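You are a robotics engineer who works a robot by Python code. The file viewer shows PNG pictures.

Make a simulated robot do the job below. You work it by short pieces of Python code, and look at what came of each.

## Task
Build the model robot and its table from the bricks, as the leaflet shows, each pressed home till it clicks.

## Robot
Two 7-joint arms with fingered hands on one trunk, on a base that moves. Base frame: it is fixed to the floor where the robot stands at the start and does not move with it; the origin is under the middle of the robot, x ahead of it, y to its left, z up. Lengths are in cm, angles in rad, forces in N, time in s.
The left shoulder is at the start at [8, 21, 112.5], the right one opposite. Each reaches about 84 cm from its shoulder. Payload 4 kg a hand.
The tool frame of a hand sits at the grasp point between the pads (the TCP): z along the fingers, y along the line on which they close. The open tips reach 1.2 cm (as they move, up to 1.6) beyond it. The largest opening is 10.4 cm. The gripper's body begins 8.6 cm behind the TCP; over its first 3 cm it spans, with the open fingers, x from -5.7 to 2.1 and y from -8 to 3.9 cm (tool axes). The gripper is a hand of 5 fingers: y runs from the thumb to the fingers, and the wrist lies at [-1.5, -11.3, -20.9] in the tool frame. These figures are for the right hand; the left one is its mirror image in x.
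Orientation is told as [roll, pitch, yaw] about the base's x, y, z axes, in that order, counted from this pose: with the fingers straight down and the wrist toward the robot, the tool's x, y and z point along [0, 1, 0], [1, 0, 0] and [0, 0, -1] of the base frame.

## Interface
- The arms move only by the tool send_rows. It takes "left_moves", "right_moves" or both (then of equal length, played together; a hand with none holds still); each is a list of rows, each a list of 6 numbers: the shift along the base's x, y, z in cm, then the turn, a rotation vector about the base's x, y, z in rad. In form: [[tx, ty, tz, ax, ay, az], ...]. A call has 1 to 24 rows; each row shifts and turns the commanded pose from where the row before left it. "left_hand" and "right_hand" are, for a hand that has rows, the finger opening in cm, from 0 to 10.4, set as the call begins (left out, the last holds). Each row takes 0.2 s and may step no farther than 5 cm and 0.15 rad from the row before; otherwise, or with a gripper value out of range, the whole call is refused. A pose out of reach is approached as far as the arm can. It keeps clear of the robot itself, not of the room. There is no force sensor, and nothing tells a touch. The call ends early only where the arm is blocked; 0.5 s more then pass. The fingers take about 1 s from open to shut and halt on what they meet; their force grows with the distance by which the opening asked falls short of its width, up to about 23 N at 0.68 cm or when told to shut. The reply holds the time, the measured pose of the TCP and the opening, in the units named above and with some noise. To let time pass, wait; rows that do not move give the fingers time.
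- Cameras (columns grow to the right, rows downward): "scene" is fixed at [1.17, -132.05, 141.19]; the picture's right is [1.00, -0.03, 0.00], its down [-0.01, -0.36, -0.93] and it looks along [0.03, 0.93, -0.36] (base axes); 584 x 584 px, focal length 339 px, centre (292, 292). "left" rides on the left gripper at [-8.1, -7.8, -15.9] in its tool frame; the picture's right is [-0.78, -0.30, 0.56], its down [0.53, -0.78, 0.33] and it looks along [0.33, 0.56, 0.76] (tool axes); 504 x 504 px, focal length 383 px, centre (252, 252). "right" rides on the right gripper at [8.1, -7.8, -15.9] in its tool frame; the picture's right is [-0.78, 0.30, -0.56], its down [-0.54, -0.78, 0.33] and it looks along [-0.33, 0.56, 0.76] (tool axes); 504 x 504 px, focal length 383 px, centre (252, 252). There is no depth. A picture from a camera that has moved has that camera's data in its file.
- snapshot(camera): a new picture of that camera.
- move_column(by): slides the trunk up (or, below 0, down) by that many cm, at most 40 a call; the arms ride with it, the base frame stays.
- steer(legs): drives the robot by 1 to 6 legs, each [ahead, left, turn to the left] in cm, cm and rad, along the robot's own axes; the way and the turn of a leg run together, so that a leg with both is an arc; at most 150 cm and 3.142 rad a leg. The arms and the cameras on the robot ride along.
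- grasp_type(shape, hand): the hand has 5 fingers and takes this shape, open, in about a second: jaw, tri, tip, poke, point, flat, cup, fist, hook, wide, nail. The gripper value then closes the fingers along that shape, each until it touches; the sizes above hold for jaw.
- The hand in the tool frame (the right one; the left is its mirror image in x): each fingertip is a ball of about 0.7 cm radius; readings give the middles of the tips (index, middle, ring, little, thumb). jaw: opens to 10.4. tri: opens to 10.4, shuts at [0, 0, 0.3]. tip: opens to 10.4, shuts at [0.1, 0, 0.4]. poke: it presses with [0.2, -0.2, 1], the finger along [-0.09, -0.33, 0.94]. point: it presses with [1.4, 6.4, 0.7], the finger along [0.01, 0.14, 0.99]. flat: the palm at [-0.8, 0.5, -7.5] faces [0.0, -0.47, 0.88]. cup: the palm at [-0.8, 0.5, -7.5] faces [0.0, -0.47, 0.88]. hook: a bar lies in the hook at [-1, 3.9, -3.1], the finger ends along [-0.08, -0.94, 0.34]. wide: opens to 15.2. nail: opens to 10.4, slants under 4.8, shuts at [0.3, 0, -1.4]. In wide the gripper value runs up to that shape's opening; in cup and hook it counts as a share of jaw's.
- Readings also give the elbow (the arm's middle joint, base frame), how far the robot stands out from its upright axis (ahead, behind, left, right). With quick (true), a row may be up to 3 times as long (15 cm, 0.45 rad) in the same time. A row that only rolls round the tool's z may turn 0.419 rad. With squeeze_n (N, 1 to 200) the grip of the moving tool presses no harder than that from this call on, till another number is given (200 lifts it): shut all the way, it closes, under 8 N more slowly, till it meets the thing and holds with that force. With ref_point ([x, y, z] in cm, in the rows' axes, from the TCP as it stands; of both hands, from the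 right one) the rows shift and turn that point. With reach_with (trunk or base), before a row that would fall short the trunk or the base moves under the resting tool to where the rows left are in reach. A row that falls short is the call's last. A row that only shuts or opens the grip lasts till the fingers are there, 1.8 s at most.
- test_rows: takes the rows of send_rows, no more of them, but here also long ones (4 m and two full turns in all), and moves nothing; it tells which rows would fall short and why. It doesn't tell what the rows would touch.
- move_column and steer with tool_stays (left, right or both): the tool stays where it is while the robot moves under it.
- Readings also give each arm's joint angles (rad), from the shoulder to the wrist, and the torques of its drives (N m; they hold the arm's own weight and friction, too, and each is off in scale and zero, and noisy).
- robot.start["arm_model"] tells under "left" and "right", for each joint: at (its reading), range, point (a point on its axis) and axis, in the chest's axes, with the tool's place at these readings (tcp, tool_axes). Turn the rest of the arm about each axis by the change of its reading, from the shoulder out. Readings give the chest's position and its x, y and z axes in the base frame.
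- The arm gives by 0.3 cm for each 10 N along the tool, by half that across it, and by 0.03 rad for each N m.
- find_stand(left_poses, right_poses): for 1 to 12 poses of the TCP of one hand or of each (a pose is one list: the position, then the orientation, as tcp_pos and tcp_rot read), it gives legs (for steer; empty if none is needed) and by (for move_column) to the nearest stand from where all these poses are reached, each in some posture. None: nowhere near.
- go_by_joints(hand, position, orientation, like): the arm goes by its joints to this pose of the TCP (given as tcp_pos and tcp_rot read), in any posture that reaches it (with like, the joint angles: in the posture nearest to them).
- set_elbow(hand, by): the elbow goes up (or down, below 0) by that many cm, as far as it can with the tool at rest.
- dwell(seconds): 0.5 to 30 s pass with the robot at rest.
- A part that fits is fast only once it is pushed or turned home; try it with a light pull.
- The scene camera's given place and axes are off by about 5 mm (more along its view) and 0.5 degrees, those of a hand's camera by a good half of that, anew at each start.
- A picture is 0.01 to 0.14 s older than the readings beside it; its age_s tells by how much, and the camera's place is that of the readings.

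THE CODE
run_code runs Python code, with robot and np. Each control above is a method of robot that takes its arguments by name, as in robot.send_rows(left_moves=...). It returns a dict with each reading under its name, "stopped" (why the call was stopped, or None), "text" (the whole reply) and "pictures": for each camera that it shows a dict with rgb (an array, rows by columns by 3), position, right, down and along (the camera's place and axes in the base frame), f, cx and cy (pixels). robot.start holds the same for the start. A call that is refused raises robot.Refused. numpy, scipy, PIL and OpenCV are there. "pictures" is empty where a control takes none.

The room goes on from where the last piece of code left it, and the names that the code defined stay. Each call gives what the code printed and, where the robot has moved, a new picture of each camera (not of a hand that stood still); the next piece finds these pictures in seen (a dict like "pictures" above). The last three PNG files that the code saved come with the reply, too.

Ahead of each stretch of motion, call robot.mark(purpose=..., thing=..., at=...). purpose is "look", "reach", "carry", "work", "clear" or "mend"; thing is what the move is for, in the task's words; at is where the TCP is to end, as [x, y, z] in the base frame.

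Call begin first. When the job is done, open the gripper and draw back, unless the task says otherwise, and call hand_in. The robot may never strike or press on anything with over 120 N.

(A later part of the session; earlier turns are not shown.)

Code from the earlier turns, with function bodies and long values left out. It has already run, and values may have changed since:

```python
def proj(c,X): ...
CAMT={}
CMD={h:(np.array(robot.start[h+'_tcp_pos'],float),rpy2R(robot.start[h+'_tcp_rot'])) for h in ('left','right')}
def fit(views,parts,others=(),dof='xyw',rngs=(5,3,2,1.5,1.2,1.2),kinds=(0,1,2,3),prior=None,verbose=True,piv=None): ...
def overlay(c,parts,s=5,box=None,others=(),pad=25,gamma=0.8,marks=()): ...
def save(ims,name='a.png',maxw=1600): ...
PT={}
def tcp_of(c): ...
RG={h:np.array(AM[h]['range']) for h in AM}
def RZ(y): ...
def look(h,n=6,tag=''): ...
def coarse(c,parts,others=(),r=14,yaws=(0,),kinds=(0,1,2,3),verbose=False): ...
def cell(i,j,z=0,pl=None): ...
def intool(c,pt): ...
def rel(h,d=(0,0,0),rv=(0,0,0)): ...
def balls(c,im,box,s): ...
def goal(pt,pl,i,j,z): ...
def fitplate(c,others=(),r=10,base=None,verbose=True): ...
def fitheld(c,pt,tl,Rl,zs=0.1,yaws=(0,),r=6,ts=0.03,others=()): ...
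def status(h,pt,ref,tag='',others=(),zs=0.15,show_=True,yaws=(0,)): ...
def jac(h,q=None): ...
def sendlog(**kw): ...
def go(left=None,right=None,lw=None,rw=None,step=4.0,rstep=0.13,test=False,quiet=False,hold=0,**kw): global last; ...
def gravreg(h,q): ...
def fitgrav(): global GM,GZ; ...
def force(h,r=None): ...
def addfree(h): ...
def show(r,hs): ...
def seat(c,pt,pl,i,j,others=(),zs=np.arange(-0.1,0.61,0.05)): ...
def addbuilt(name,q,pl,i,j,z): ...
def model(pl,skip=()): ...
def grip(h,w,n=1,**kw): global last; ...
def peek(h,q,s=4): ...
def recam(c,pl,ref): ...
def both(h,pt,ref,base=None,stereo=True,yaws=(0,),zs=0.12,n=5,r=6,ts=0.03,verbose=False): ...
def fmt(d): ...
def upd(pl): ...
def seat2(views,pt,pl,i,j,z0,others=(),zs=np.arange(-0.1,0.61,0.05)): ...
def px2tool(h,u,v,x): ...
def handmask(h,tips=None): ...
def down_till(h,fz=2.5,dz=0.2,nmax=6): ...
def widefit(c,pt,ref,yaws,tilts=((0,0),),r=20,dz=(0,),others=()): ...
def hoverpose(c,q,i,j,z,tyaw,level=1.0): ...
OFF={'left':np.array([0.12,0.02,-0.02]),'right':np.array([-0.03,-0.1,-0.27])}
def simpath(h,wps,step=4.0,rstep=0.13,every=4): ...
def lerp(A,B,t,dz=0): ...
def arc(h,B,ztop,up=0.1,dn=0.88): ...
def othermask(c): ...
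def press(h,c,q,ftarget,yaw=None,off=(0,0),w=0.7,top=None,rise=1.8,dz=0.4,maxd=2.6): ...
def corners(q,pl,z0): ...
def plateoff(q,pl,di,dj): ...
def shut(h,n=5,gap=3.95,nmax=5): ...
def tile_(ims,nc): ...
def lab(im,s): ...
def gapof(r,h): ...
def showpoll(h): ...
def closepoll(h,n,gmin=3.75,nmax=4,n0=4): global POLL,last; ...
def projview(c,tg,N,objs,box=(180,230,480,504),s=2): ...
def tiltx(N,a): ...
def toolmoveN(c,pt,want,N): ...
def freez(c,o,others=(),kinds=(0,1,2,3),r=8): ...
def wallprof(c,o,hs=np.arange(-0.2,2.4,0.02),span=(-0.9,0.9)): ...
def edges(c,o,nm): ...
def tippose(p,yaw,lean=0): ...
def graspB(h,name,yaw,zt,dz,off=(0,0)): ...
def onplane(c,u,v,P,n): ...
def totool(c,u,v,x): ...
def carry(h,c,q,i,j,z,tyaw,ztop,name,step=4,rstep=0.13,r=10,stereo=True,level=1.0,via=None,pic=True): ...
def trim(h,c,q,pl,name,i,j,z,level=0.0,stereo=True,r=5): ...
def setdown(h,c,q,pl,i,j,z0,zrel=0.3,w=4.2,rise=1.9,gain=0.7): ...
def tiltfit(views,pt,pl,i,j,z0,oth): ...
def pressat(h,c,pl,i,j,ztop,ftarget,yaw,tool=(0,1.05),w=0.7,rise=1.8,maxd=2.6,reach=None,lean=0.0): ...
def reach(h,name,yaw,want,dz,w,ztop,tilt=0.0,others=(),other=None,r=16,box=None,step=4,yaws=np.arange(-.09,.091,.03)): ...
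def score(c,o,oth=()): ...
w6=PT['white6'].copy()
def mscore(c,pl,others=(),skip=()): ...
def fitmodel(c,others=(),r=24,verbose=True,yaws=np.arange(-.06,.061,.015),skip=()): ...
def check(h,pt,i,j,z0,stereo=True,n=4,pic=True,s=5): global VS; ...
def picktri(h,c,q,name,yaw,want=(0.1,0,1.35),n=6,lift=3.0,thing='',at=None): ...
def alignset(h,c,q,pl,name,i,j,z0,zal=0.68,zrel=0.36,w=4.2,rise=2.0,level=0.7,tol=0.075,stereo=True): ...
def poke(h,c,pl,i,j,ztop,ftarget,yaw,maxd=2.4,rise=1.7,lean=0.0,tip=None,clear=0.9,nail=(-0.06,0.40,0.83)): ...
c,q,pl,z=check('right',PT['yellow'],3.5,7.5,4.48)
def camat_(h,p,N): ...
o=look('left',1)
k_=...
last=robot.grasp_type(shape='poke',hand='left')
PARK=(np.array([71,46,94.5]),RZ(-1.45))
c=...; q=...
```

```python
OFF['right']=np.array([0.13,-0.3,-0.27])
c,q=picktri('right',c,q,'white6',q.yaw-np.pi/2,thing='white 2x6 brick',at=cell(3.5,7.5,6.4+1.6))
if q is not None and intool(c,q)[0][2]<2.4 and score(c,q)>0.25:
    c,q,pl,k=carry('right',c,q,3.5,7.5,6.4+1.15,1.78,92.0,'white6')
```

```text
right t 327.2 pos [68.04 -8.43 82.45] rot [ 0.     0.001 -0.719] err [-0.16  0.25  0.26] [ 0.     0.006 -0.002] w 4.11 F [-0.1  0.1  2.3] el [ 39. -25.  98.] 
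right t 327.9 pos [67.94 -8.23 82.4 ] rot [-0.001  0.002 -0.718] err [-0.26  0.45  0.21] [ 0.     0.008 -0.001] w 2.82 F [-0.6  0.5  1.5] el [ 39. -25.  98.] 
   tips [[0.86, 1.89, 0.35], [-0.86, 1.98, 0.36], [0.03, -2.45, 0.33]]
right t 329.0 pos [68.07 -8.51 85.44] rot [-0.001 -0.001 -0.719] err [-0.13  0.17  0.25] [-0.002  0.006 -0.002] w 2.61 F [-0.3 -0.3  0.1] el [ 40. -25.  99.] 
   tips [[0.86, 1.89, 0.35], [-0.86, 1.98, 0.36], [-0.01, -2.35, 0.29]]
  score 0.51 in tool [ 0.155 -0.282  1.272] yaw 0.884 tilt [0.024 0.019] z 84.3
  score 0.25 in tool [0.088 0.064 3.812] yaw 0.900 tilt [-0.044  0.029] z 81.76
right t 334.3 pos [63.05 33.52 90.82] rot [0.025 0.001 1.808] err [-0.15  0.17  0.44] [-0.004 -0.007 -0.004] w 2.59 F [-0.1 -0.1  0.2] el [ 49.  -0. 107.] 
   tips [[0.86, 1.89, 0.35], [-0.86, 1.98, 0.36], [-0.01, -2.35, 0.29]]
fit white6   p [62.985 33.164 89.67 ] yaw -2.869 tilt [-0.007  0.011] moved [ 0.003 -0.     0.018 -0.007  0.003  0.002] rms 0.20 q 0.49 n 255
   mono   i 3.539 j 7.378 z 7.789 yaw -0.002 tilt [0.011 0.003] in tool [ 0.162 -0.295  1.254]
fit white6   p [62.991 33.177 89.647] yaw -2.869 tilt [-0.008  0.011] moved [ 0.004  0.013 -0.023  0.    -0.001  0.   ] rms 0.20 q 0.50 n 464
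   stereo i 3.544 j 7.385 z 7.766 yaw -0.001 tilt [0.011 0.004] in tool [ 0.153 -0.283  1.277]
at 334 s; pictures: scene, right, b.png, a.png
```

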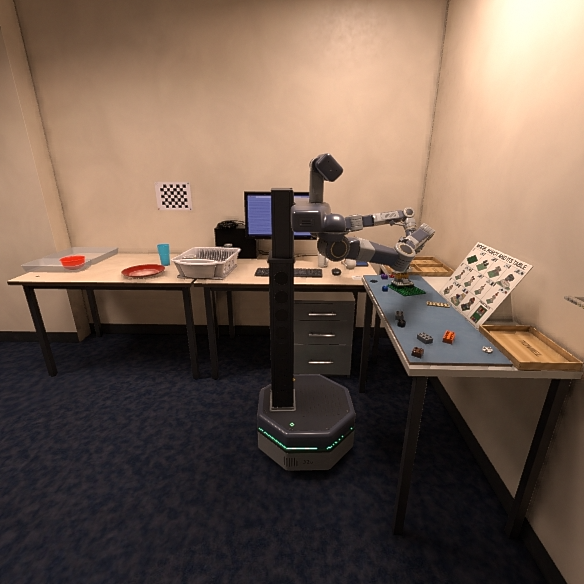

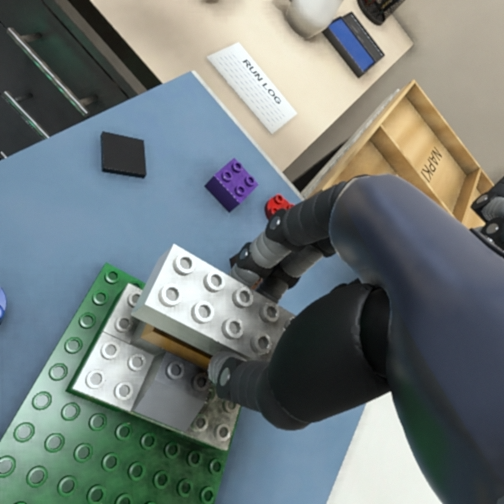

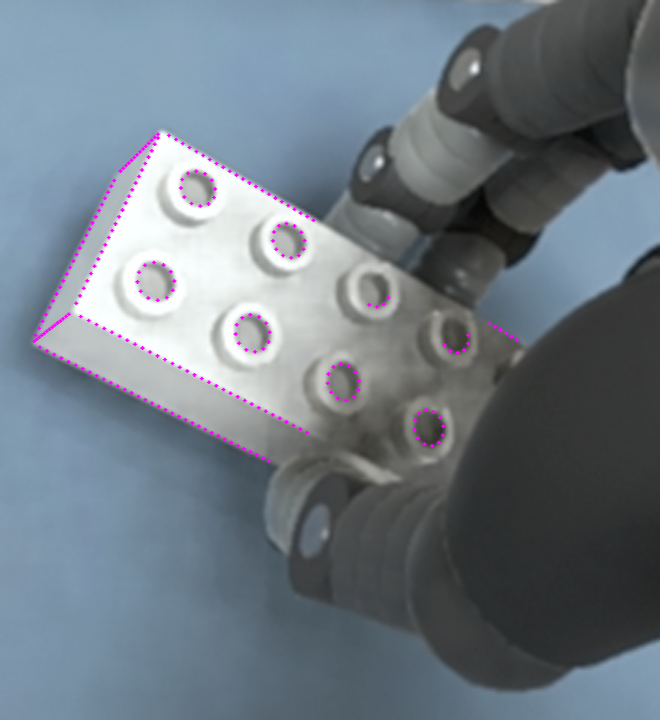

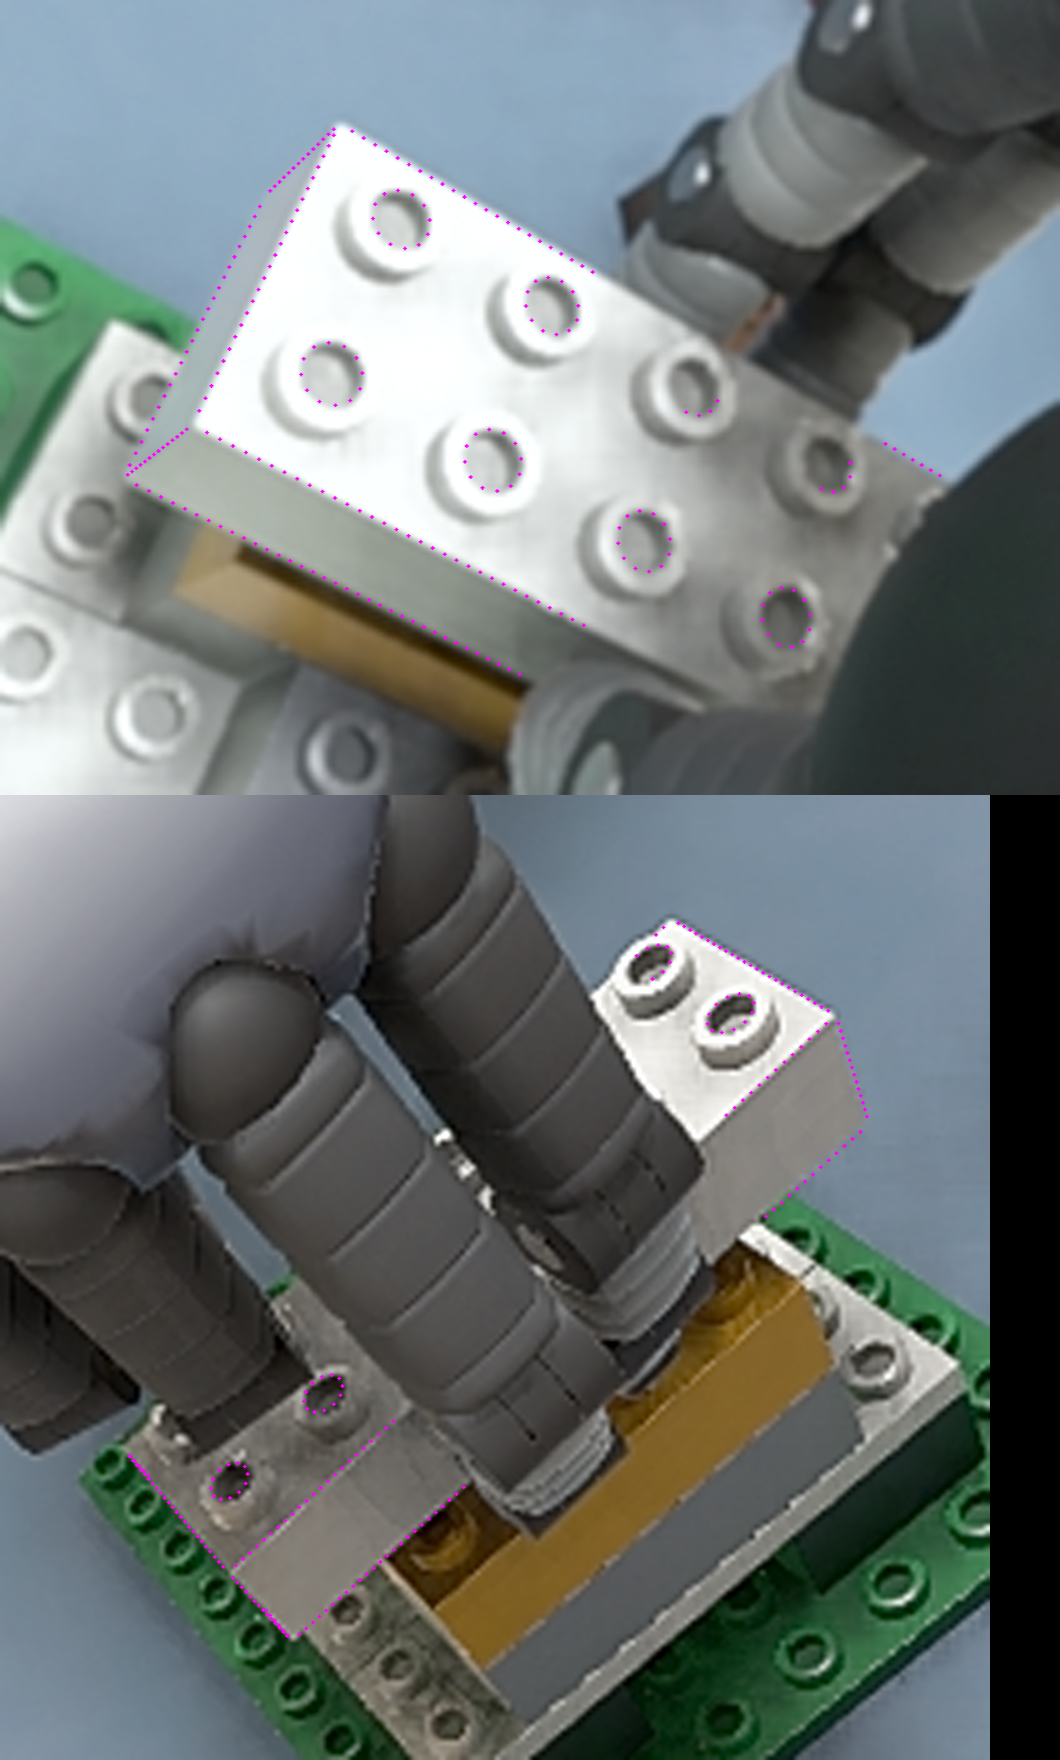

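```python
c,q,pl,z=alignset('right',c,q,pl,'white6',3.5,7.5,6.4,zrel=0.36,rise=2.4,level=0.5)
```

```text
right t 335.0 pos [63.18 33.7  90.07] rot [ 0.031 -0.007  1.807] err [0.1  0.2  0.38] [-0.003 -0.002 -0.007] w 2.52 F [-0.3 -0.1 -0.5] el [ 49.   0. 107.] 
fit white6   p [62.96  33.405 88.898] yaw -2.888 tilt [ 0.024 -0.012] moved [-0.014 -0.06   0.023  0.017  0.02  -0.017] rms 0.21 q 0.46 n 252
   mono   i 3.529 j 7.451 z 7.070 yaw -0.020 tilt [-0.019 -0.019] in tool [ 0.193 -0.343  1.254]
fit white6   p [62.951 33.417 88.886] yaw -2.885 tilt [ 0.029 -0.016] moved [ 0.     0.006 -0.012  0.003  0.005  0.002] rms 0.21 q 0.50 n 442
   stereo i 3.526 j 7.460 z 7.059 yaw -0.017 tilt [-0.024 -0.023] in tool [ 0.199 -0.329  1.266]
right t 335.6 pos [63.04 33.72 89.74] rot [ 0.03  -0.01   1.811] err [0.   0.18 0.35] [ 0.    -0.003 -0.003] w 2.51 F [-0.8 -1.   1.9] el [ 49.  -0. 106.] 
right t 337.1 pos [63.03 33.81 89.67] rot [ 0.03  -0.008  1.807] err [-0.01  0.27  0.28] [-0.002 -0.003 -0.007] w 4.25 F [-0.1  0.3 -0.8] el [ 49.  -0. 106.] 
right t 338.2 pos [62.94 33.91 92.08] rot [ 0.03  -0.008  1.807] err [-0.1   0.37  0.29] [-0.002 -0.003 -0.007] w 4.28 F [ 0.1  0.2 -1.7] el [ 49.  -0. 107.] 
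   base(left) [64.32 28.87 81.26] yaw 1.842 score 0.47
   base(right) [64.04 28.87 81.24] yaw 1.842 score 0.30
fit white6   p [62.743 33.512 88.62 ] yaw -2.872 tilt [ 0.006 -0.019] moved [ 0.001 -0.02   0.016  0.019  0.005 -0.002] rms 0.23 q 0.48 n 554
    i 3.497 j 7.512 z 6.776 yaw -0.002 tilt [-0.02  0.  ] 
    corners {'i6.5 j8.5': 0.41, 'i6.5 j6.5': 0.34, 'i0.5 j8.5': 0.41, 'i0.5 j6.5': 0.34}
at 338 s; pictures: scene, right, a.png
```

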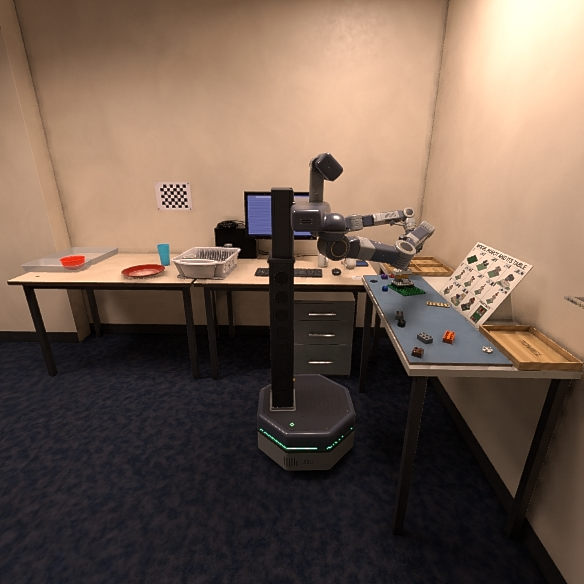

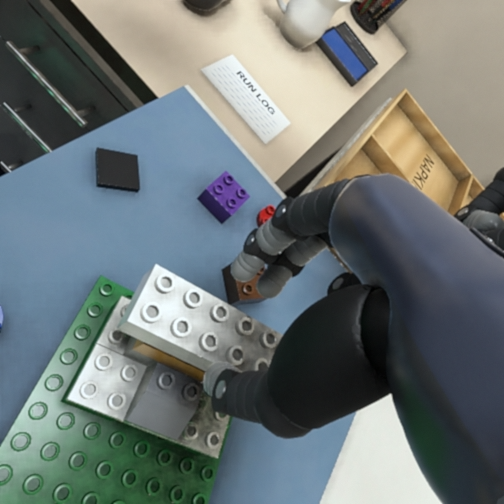

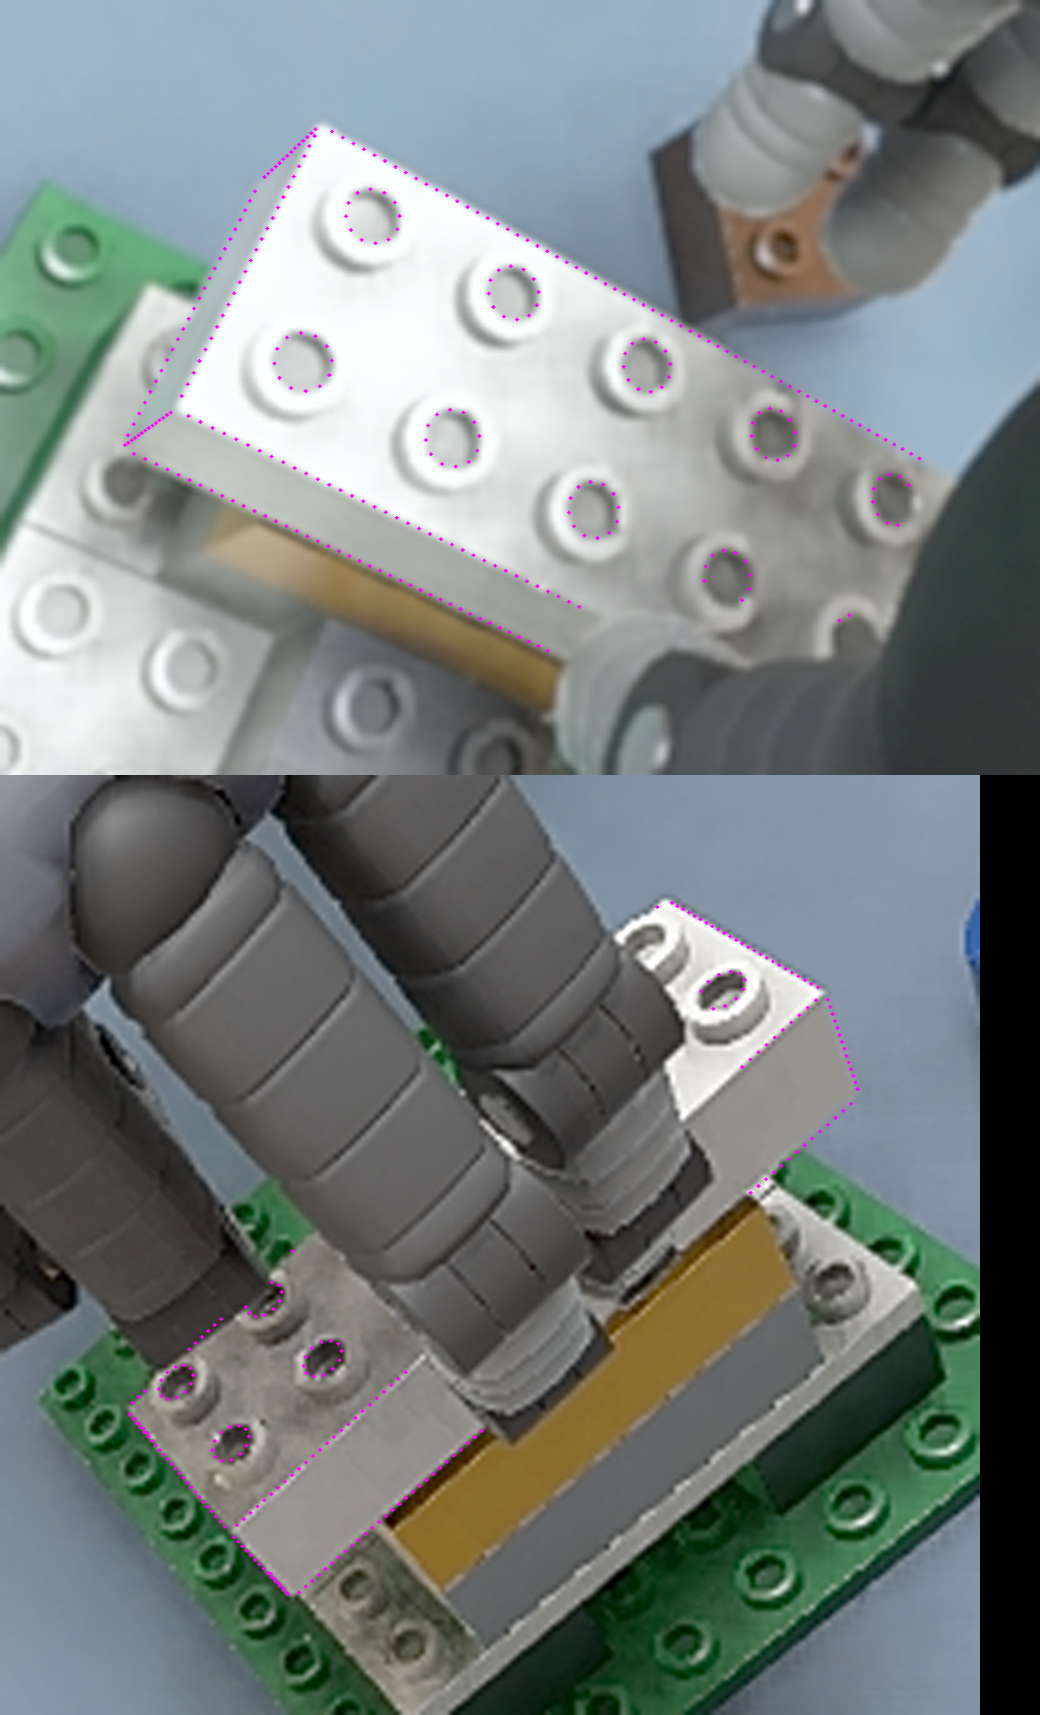

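```python
for nm,yg in (('gray3A',1.253),('gray3B',-1.24),('gray3B',1.9),('bround',0.6),('orange',0.965-np.pi/2)):
    o=PT[nm];print(nm,yg,o.p);A_=(o.p+[0,0,1.4],RZ(yg));mid=lerp(CMD['right'],(A_[0],RZ((1.8+yg)/2)),0.5);mid=(mid[0]+[0,0,3],RZ((1.8+yg)/2))
    simpath('right',[mid,(A_[0]+[0,0,4],A_[1]),A_],every=9)
```

```text
gray3A 1.253 [49.611 -4.601 81.301]
0 [-0.13  1.35 -1.08  0.86  1.59 -1.37 -0.87] margin 0.64 elbow [ 49.  -4. 105.]
9 [ 1.01  0.95 -1.26  1.92  1.42 -1.49 -0.59] margin 0.52 elbow [ 31. -28.  95.]
12 [ 1.36  0.79 -1.41  1.95  1.33 -1.51 -0.8 ] margin 0.50 elbow [ 23. -27.  91.]
gray3B -1.24 [ 52.335 -24.833  81.301]
0 [-0.14  1.36 -1.09  0.86  1.57 -1.33 -0.79] margin 0.68 elbow [ 49.  -4. 106.]
9 [ 0.65  1.15 -1.32  1.93  0.88 -1.4   0.6 ] margin 0.61 elbow [ 41. -24. 100.]
18 [ 1.13  1.   -1.43  2.17  0.47 -1.86  1.27] margin 0.15 elbow [ 29. -30.  96.]
24 [ 1.36  0.89 -1.51  1.97  0.26 -1.9   1.51] margin 0.10 elbow [ 23. -29.  94.]
gray3B 1.9 [ 52.335 -24.833  81.301]
0 [-0.15  1.36 -1.07  0.81  1.62 -1.41 -0.95] margin 0.60 elbow [ 49.  -4. 106.]
9 [ 0.81  1.1  -1.1   1.48  1.67 -1.78 -1.22] margin 0.23 elbow [ 37. -27.  98.]
16 [ 1.19  1.09 -1.15  1.16  1.57 -1.99 -1.9 ] margin 0.02 elbow [ 28. -31.  98.]
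bround 0.6 [ 47.904 -12.265  81.301]
0 [-0.12  1.34 -1.09  0.9   1.58 -1.35 -0.82] margin 0.66 elbow [ 49.  -5. 105.]
9 [ 1.1   0.96 -1.32  2.08  1.2  -1.41 -0.15] margin 0.49 elbow [ 29. -29.  95.]
14 [ 1.84  0.74 -1.58  2.14  1.09 -1.39 -0.42] margin 0.03 elbow [ 13. -25.  91.]
orange -0.6057963267948966 [ 61.437 -24.355  81.301]
0 [-0.14  1.36 -1.09  0.85  1.58 -1.33 -0.81] margin 0.67 elbow [ 49.  -4. 106.]
9 [ 0.75  1.14 -1.27  1.82  1.   -1.33  0.31] margin 0.68 elbow [ 38. -26. 100.]
18 [ 1.24  1.   -1.3   1.85  0.56 -1.52  0.83] margin 0.49 elbow [ 26. -31.  96.]
20 [ 1.29  0.92 -1.37  1.77  0.44 -1.44  0.88] margin 0.57 elbow [ 25. -30.  94.]
at 338 s; pictures: none, as the robot has not moved
```

```python
def pokehover(h,i,j,ztop,yaw,clear=1.3):
    sx=1 if h=='right' else -1;N_=RZ(yaw);return (cell(i,j,ztop+clear)-N_@np.array([0.15*sx,0.43,1.2])+OFF[h],N_)
def reach(h,name,yaw,want,dz,w,ztop,tilt=0.0,others=(),other=None,r=16,box=None,step=4,yaws=np.arange(-.09,.091,.03),pre=(),mid=None,pic='a.png'):
    o=PT[name];N_=tiltx(RZ(yaw),tilt);B=(o.p-N_@np.array(want,float)+[0,0,dz]+OFF[h],N_)
    A=CMD[h];CMD[h]=pre[-1] if pre else A;wps=arc(h,B,ztop) if mid is None else list(mid)+[(B[0]+[0,0,1.5],B[1]),B];CMD[h]=A
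    kw={h:list(pre)+wps,('lw' if h=='left' else 'rw'):w}
    if other: kw['left' if h=='right' else 'right']=other
    go(**kw,step=step,hold=1)
    c=look(h,4);q=o.copy();coarse(c,q,others,r,yaws);fit(c,q,others,dof='xyw',rngs=(3,2,1.5,1.2,1.2));print('   in tool',intool(c,q)[0]);PT[name]=q.copy()
    box=box or ((100,200,340,460) if h=='right' else (164,200,404,460))
    save([overlay(c,[q],3,box,gamma=.75)],pic,2000);return c,q
g3=PT['gray3A']
robot.mark(purpose='reach',thing='first gray 2x3 brick; left finger to the white 2x6 brick',at=[float(v) for v in g3.p+[0,0,1.35]])
H=pokehover('left',3.5,7.5,6.4+1.92+0.38,-1.45)
cr,qr=reach('right','gray3A',g3.yaw,(0,0,1.35),2.7,5.7,89.5,pre=[rel('right',(0,0,1.3))],other=[CMD['left'],CMD['left'],(H[0]+[1.5,2.5,1.2],H[1]),H],pic='b.png')
cl=look('left',4);g=goal(PT['white6'],PT['plate'],3.5,7.5,6.4+.37);pll=fitmodel(cl,[g]);print(last['left_fingertips'][0])
save([overlay(cl,[g],3,(160,120,504,460),others=model(pll),gamma=.75)],'a.png',2000)
```

```text
left t 342.3 pos [63.17 33.97 93.04] rot [ 0.    -0.006 -1.447] err [0.2  0.01 0.03] [-0.006 -0.001  0.003] w 0.01 F [-0.  -0.   0.2] el [ 37.  60. 109.] 
right t 342.3 pos [49.71 -4.69 85.38] rot [-0.003  0.     1.256] err [-0.03  0.21  0.3 ] [-0.001 -0.003  0.003] w 5.54 F [-0.5 -0.8  1.3] el [ 24. -29.  92.] 
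fit gray3A   p [49.705 -5.011 81.301] yaw 1.249 tilt [0. 0.] moved [-0.004  0.001 -0.004] rms 0.27 q 0.42 n 262
   in tool [-0.007 -0.339  4.104]
   base(left) [64.31 28.92 81.25] yaw 1.841 score 0.46
[-0.26, 0.03, 0.29]
at 342 s; pictures: scene, right, left, b.png, a.png
```

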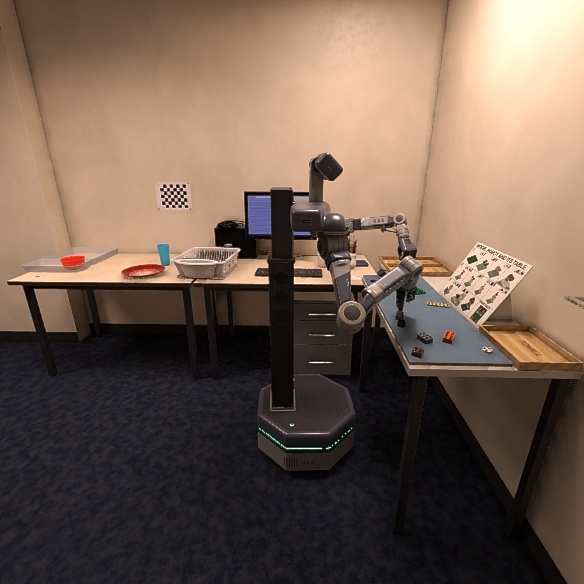

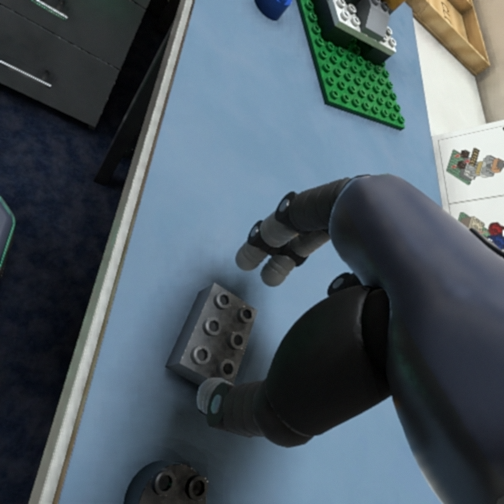

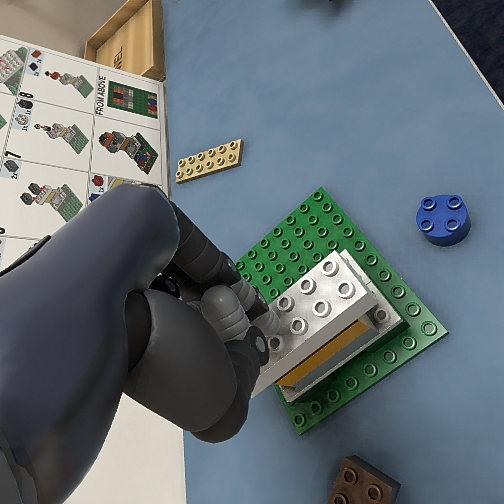

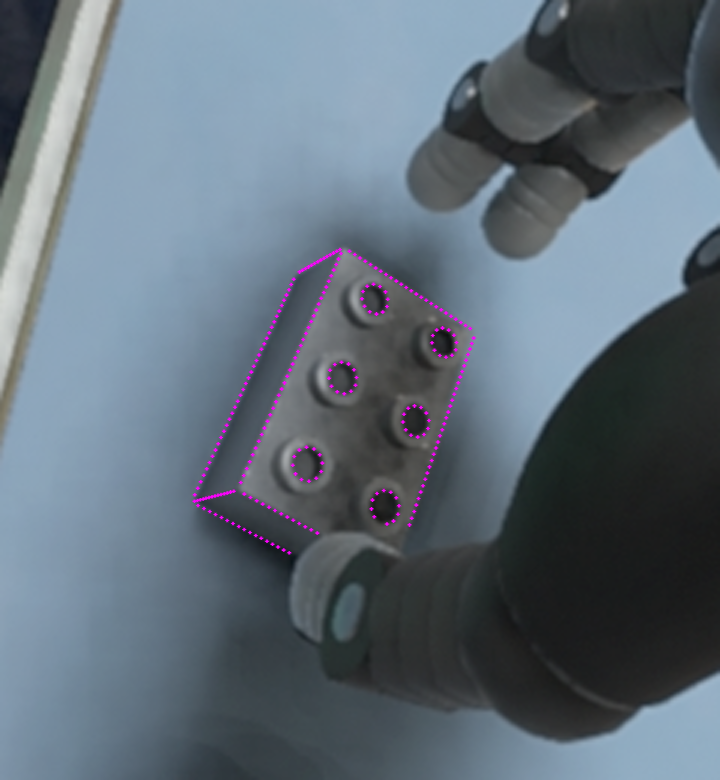

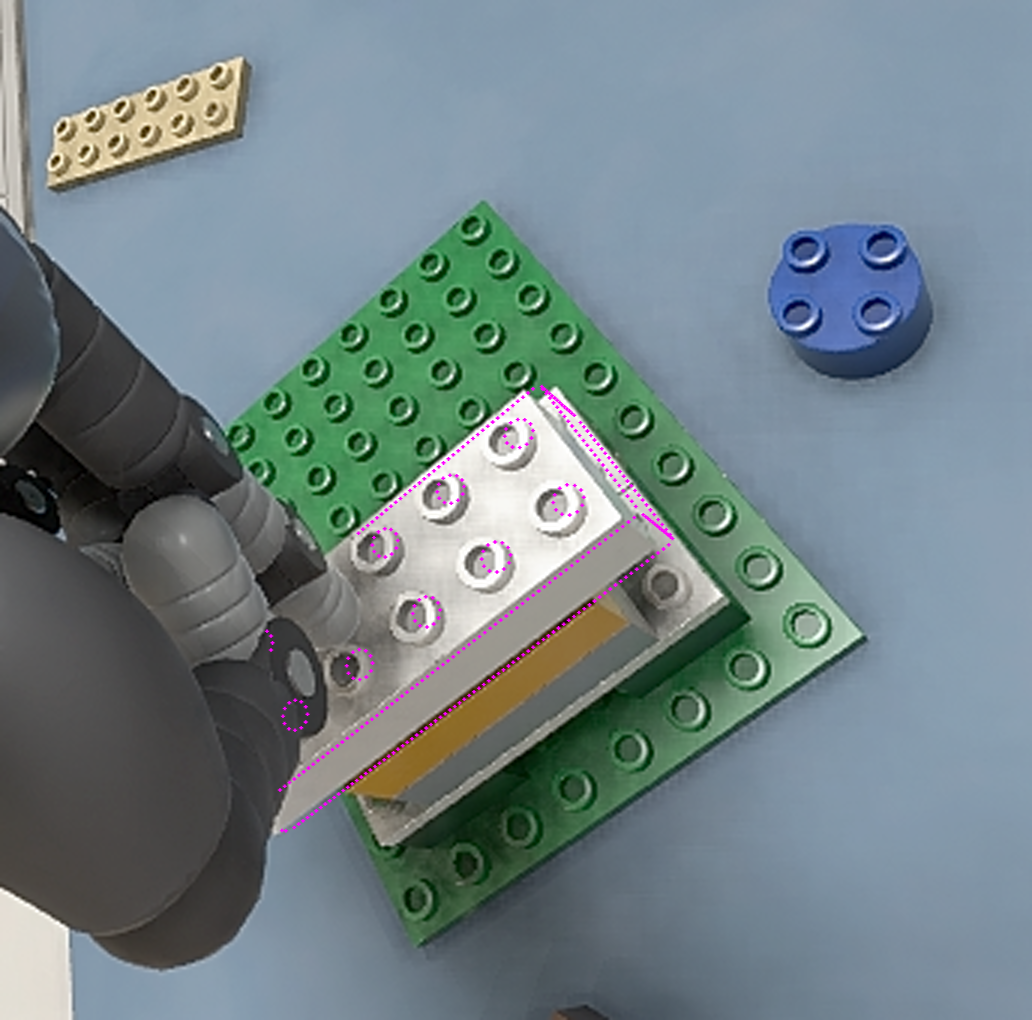

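```python
robot.mark(purpose='work',thing='white 2x6 brick',at=[float(v) for v in cell(3.5,7.7,6.4+1.92+1.1)])
upd(pll)
poke('left',cl,pll,3.5,7.5,6.4+1.92+0.37,24,-1.45,clear=0.8)
c,q,pl,z=check('left',PT['white6'],3.5,7.5,6.4,stereo=False,s=6)
```

```text
tip [-0.26, 0.03, 0.29]
    (0.55, 91.55, [0.6, -0.8, 9.9], [-0.3, -0.27, 0.22])
    (1.25, 91.19, [0.7, -0.8, 19.3], [-0.25, -0.36, 0.13])
    (1.56, 91.25, [1.6, -0.9, 23.3], [-0.32, -0.19, 0.24])
    (1.76, 91.23, [1.1, 0.3, 27.9], [-0.32, -0.19, 0.24])
left t 347.7 pos [62.96 34.05 92.93] rot [-0.001  0.005 -1.456] err [-0.05  0.13 -0.03] [-0.001  0.001 -0.003] w 0.01 F [0.1 0.1 0.2] el [ 37.  60. 109.] 
   base(left) [64.28 28.51 81.34] yaw 1.840 score 0.45
fit white6   p [63.006 33.105 88.39 ] yaw -2.871 tilt [-0.002 -0.007] moved [-0.011 -0.012  0.027  0.003 -0.004  0.   ] rms 0.24 q 0.44 n 343
    i 3.496 j 7.497 z 6.427 yaw 0.000 tilt [-0.002  0.004] 
    corners {'i6.5 j8.5': 0.05, 'i6.5 j6.5': 0.05, 'i0.5 j8.5': 0.01, 'i0.5 j6.5': 0.0}
at 348 s; pictures: scene, a.png
```

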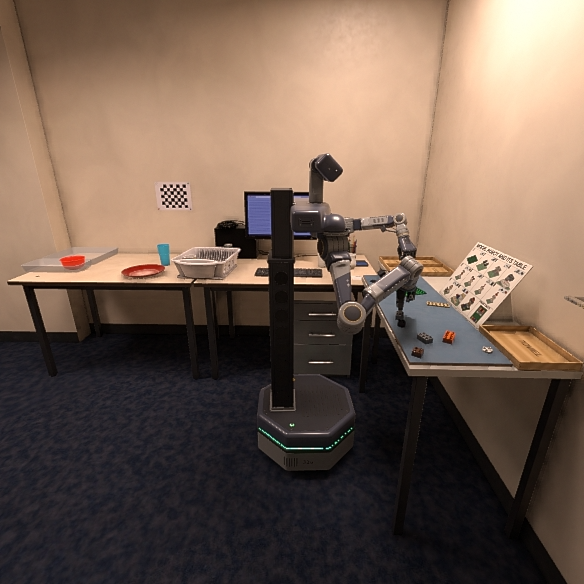

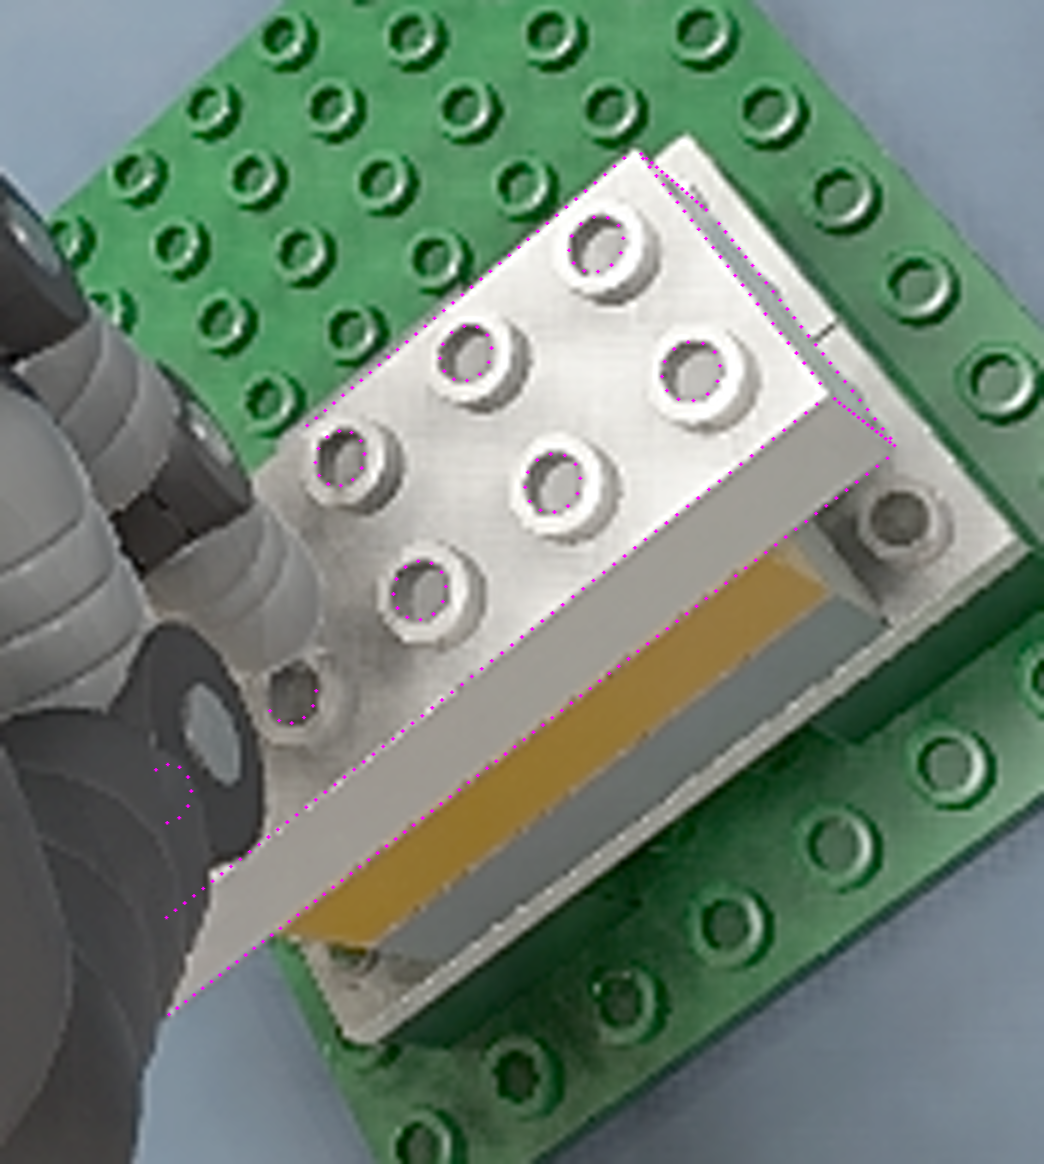

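```python
addbuilt('white6',q,pl,3.5,7.5,6.4)
def carry(h,c,q,i,j,z,tyaw,ztop,name,step=4,rstep=0.13,r=10,stereo=True,level=1.0,via=None,pic=True,other=None,s=4):
    ref=intool(c,q);B=hoverpose(c,q,i,j,z,tyaw,level);wps=arc(h,B,ztop) if via is None else via(B);kw={h:wps}
    if other: kw['left' if h=='right' else 'right']=other
    go(**kw,step=step,rstep=rstep,hold=1);print('   tips',np.array(last[h+'_fingertips'])[[0,1,4]].tolist())
    c,q,pl,k=both(h,PT[name],ref,yaws=(-0.04,0,0.04),zs=0.15,ts=0.04,r=r,stereo=stereo,n=4);upd(pl)
    if pic: save([overlay(v,[q],s,others=model(pl),gamma=.7) for v in (c,k) if v is not None],'a.png',2000)
    return c,q,pl,k
def rising(h,zlow=86.5):
    """path that climbs on the way and comes down on the hover pose"""
    def f(B):
        A=CMD[h];zt=B[0][2]+1.6;out=[]
        for t,z in ((0.08,A[0][2]+1.5),(0.45,0.35*A[0][2]+0.65*zt+1),(0.75,zt+0.4),(0.93,zt-0.2),(0.99,B[0][2]+0.6)):
            w=lerp(A,B,t);w[0][2]=max(z,A[0][2]) if t<0.8 else z;out.append(w)
        return out+[B]
    return f
PARK=(np.array([70.6,47.5,96.5]),RZ(-1.45))
robot.mark(purpose='reach',thing='first gray 2x3 brick',at=[float(v) for v in qr.p+[0,0,1.35]])
c,q=picktri('right',cr,qr,'gray3A',qr.yaw,want=(0.05,0,1.35),thing='first gray 2x3 brick',at=cell(5.5,7,8.32+1.4))
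if q is not None and intool(c,q)[0][2]<2.4 and score(c,q)>0.25:
    c,q,pl,k=carry('right',c,q,5.5,7.0,8.32+1.15,1.82,94.0,'gray3A',via=rising('right'),other=[lerp(CMD['left'],PARK,0.5,1.0),PARK,PARK,PARK,PARK,PARK,PARK,PARK])
```

```text
right t 349.1 pos [49.6  -5.09 82.5 ] rot [-0.002  0.001  1.248] err [-0.1   0.15  0.17] [-0.002 -0.005 -0.001] w 5.54 F [-0.5 -0.6  1.2] el [ 22. -28.  91.] 
right t 350.2 pos [49.61 -5.1  82.53] rot [-0.002  0.001  1.248] err [-0.09  0.14  0.2 ] [-0.002 -0.005 -0.001] w 4.32 F [-0.1 -0.1  0.2] el [ 22. -28.  91.] 
   tips [[0.91, 2.83, 0.39], [-0.82, 2.93, 0.44], [-0.04, -3.0, 0.31]]
right t 351.3 pos [49.47 -4.95 85.71] rot [-0.002  0.001  1.248] err [-0.23  0.29  0.38] [-0.002 -0.005 -0.001] w 4.25 F [-0.3 -0.6  1.5] el [ 24. -28.  92.] 
   tips [[0.86, 2.74, 0.37], [-0.82, 2.93, 0.44], [-0.04, -3.0, 0.31]]
  score 0.44 in tool [-0.129 -0.104  1.535] yaw 1.275 tilt [-0.006 -0.007] z 84.18
  score 0.11 in tool [ 0.192 -0.707  4.09 ] yaw 1.230 tilt [-0.018  0.118] z 81.62
left t 355.2 pos [70.67 47.6  96.29] rot [-0.004 -0.002 -1.447] err [ 0.07  0.1  -0.21] [-0.002  0.004  0.003] w 0.01 F [-0.1 -0.1  0.4] el [ 41.  57. 113.] 
right t 355.2 pos [66.36 33.2  92.97] rot [-0.005  0.014  1.807] err [0.09 0.2  0.41] [-0.003 -0.006 -0.005] w 4.36 F [ 0.2 -0.2 -0. ] el [ 49.   2. 109.] 
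   tips [[0.86, 2.74, 0.37], [-0.89, 2.8, 0.38], [0.09, -3.01, 0.27]]
fit gray3A   p [66.495 33.054 91.467] yaw 1.817 tilt [0.004 0.009] moved [-0.013 -0.018  0.004 -0.006  0.008 -0.019] rms 0.29 q 0.30 n 162
   mono   i 5.650 j 6.966 z 9.596 yaw -0.025 tilt [ 0.008 -0.007] in tool [-0.146 -0.098  1.531]
fit gray3A   p [66.484 33.043 91.483] yaw 1.818 tilt [0.009 0.013] moved [ 0.    -0.003  0.015 -0.004  0.006  0.   ] rms 0.27 q 0.31 n 162
   stereo i 5.642 j 6.962 z 9.611 yaw -0.025 tilt [ 0.01  -0.013] in tool [-0.133 -0.106  1.516]
at 355 s; pictures: scene, right, left, b.png, a.png
```

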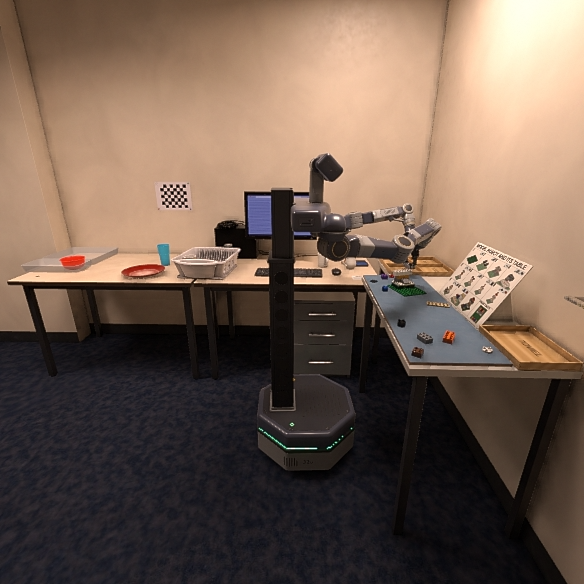

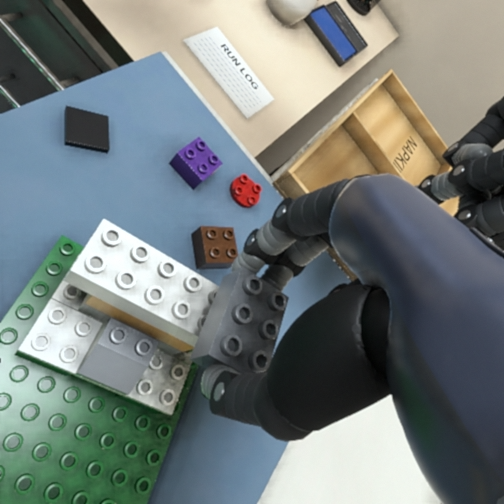

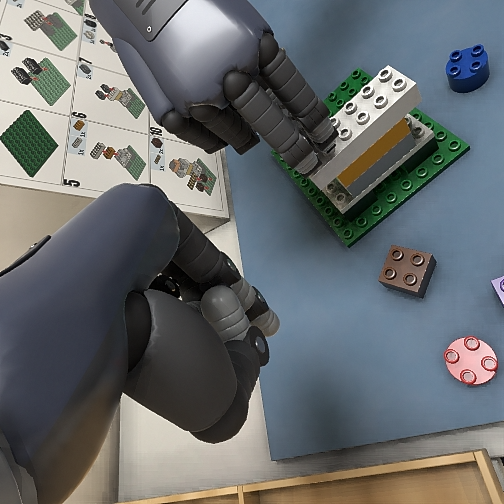

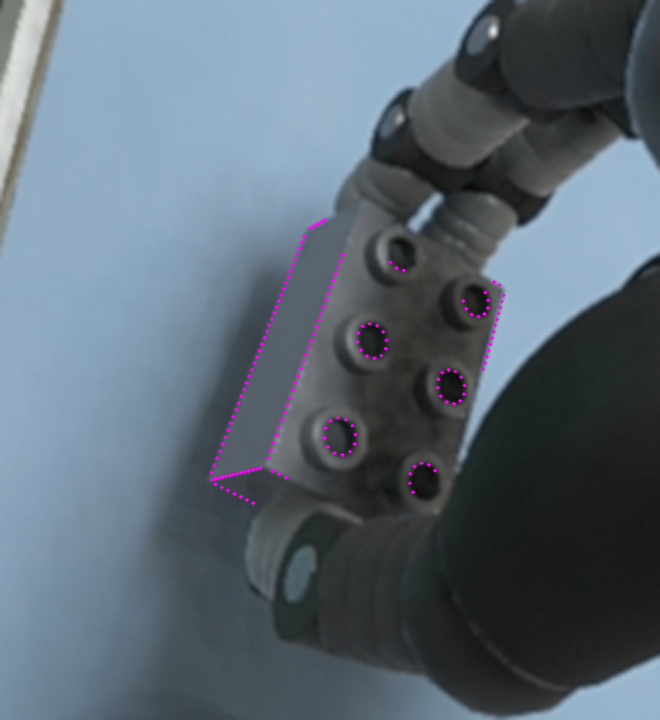

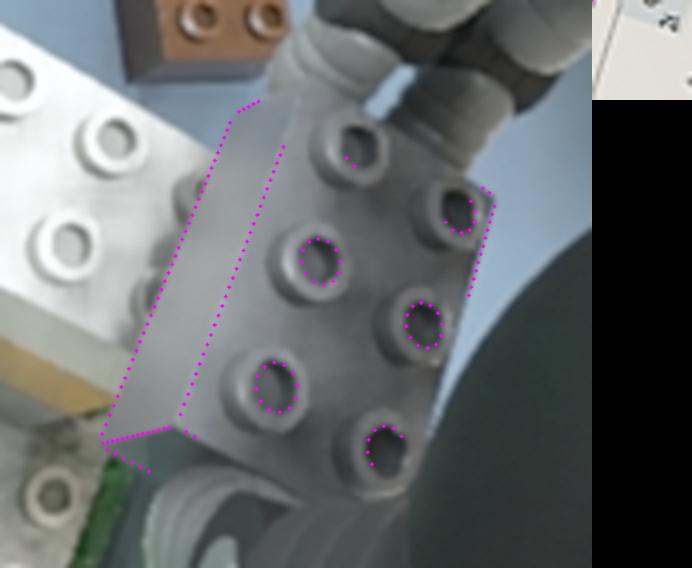

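```python
c,q,pl,k=trim('right',c,q,pl,'gray3A',5.5,7.0,8.32+0.66,level=0.4,stereo=False)
save([overlay(c,[q],5,(140,190,330,420),others=model(pl),gamma=.7)],'a.png',2000)
```

```text
right t 356.1 pos [66.02 33.18 92.32] rot [-0.005  0.005  1.834] err [-0.01  0.19  0.39] [ 0.     0.    -0.002] w 4.35 F [-0.1 -0.4 -0.3] el [ 48.   2. 108.] 
fit gray3A   p [66.275 33.172 90.955] yaw 1.864 tilt [0.006 0.003] moved [-0.016 -0.004 -0.001  0.004 -0.003  0.022] rms 0.31 q 0.28 n 166
   mono   i 5.507 j 6.970 z 8.954 yaw 0.020 tilt [ 0.001 -0.008] in tool [-0.193 -0.118  1.518]
at 356 s; pictures: scene, right, a.png
```

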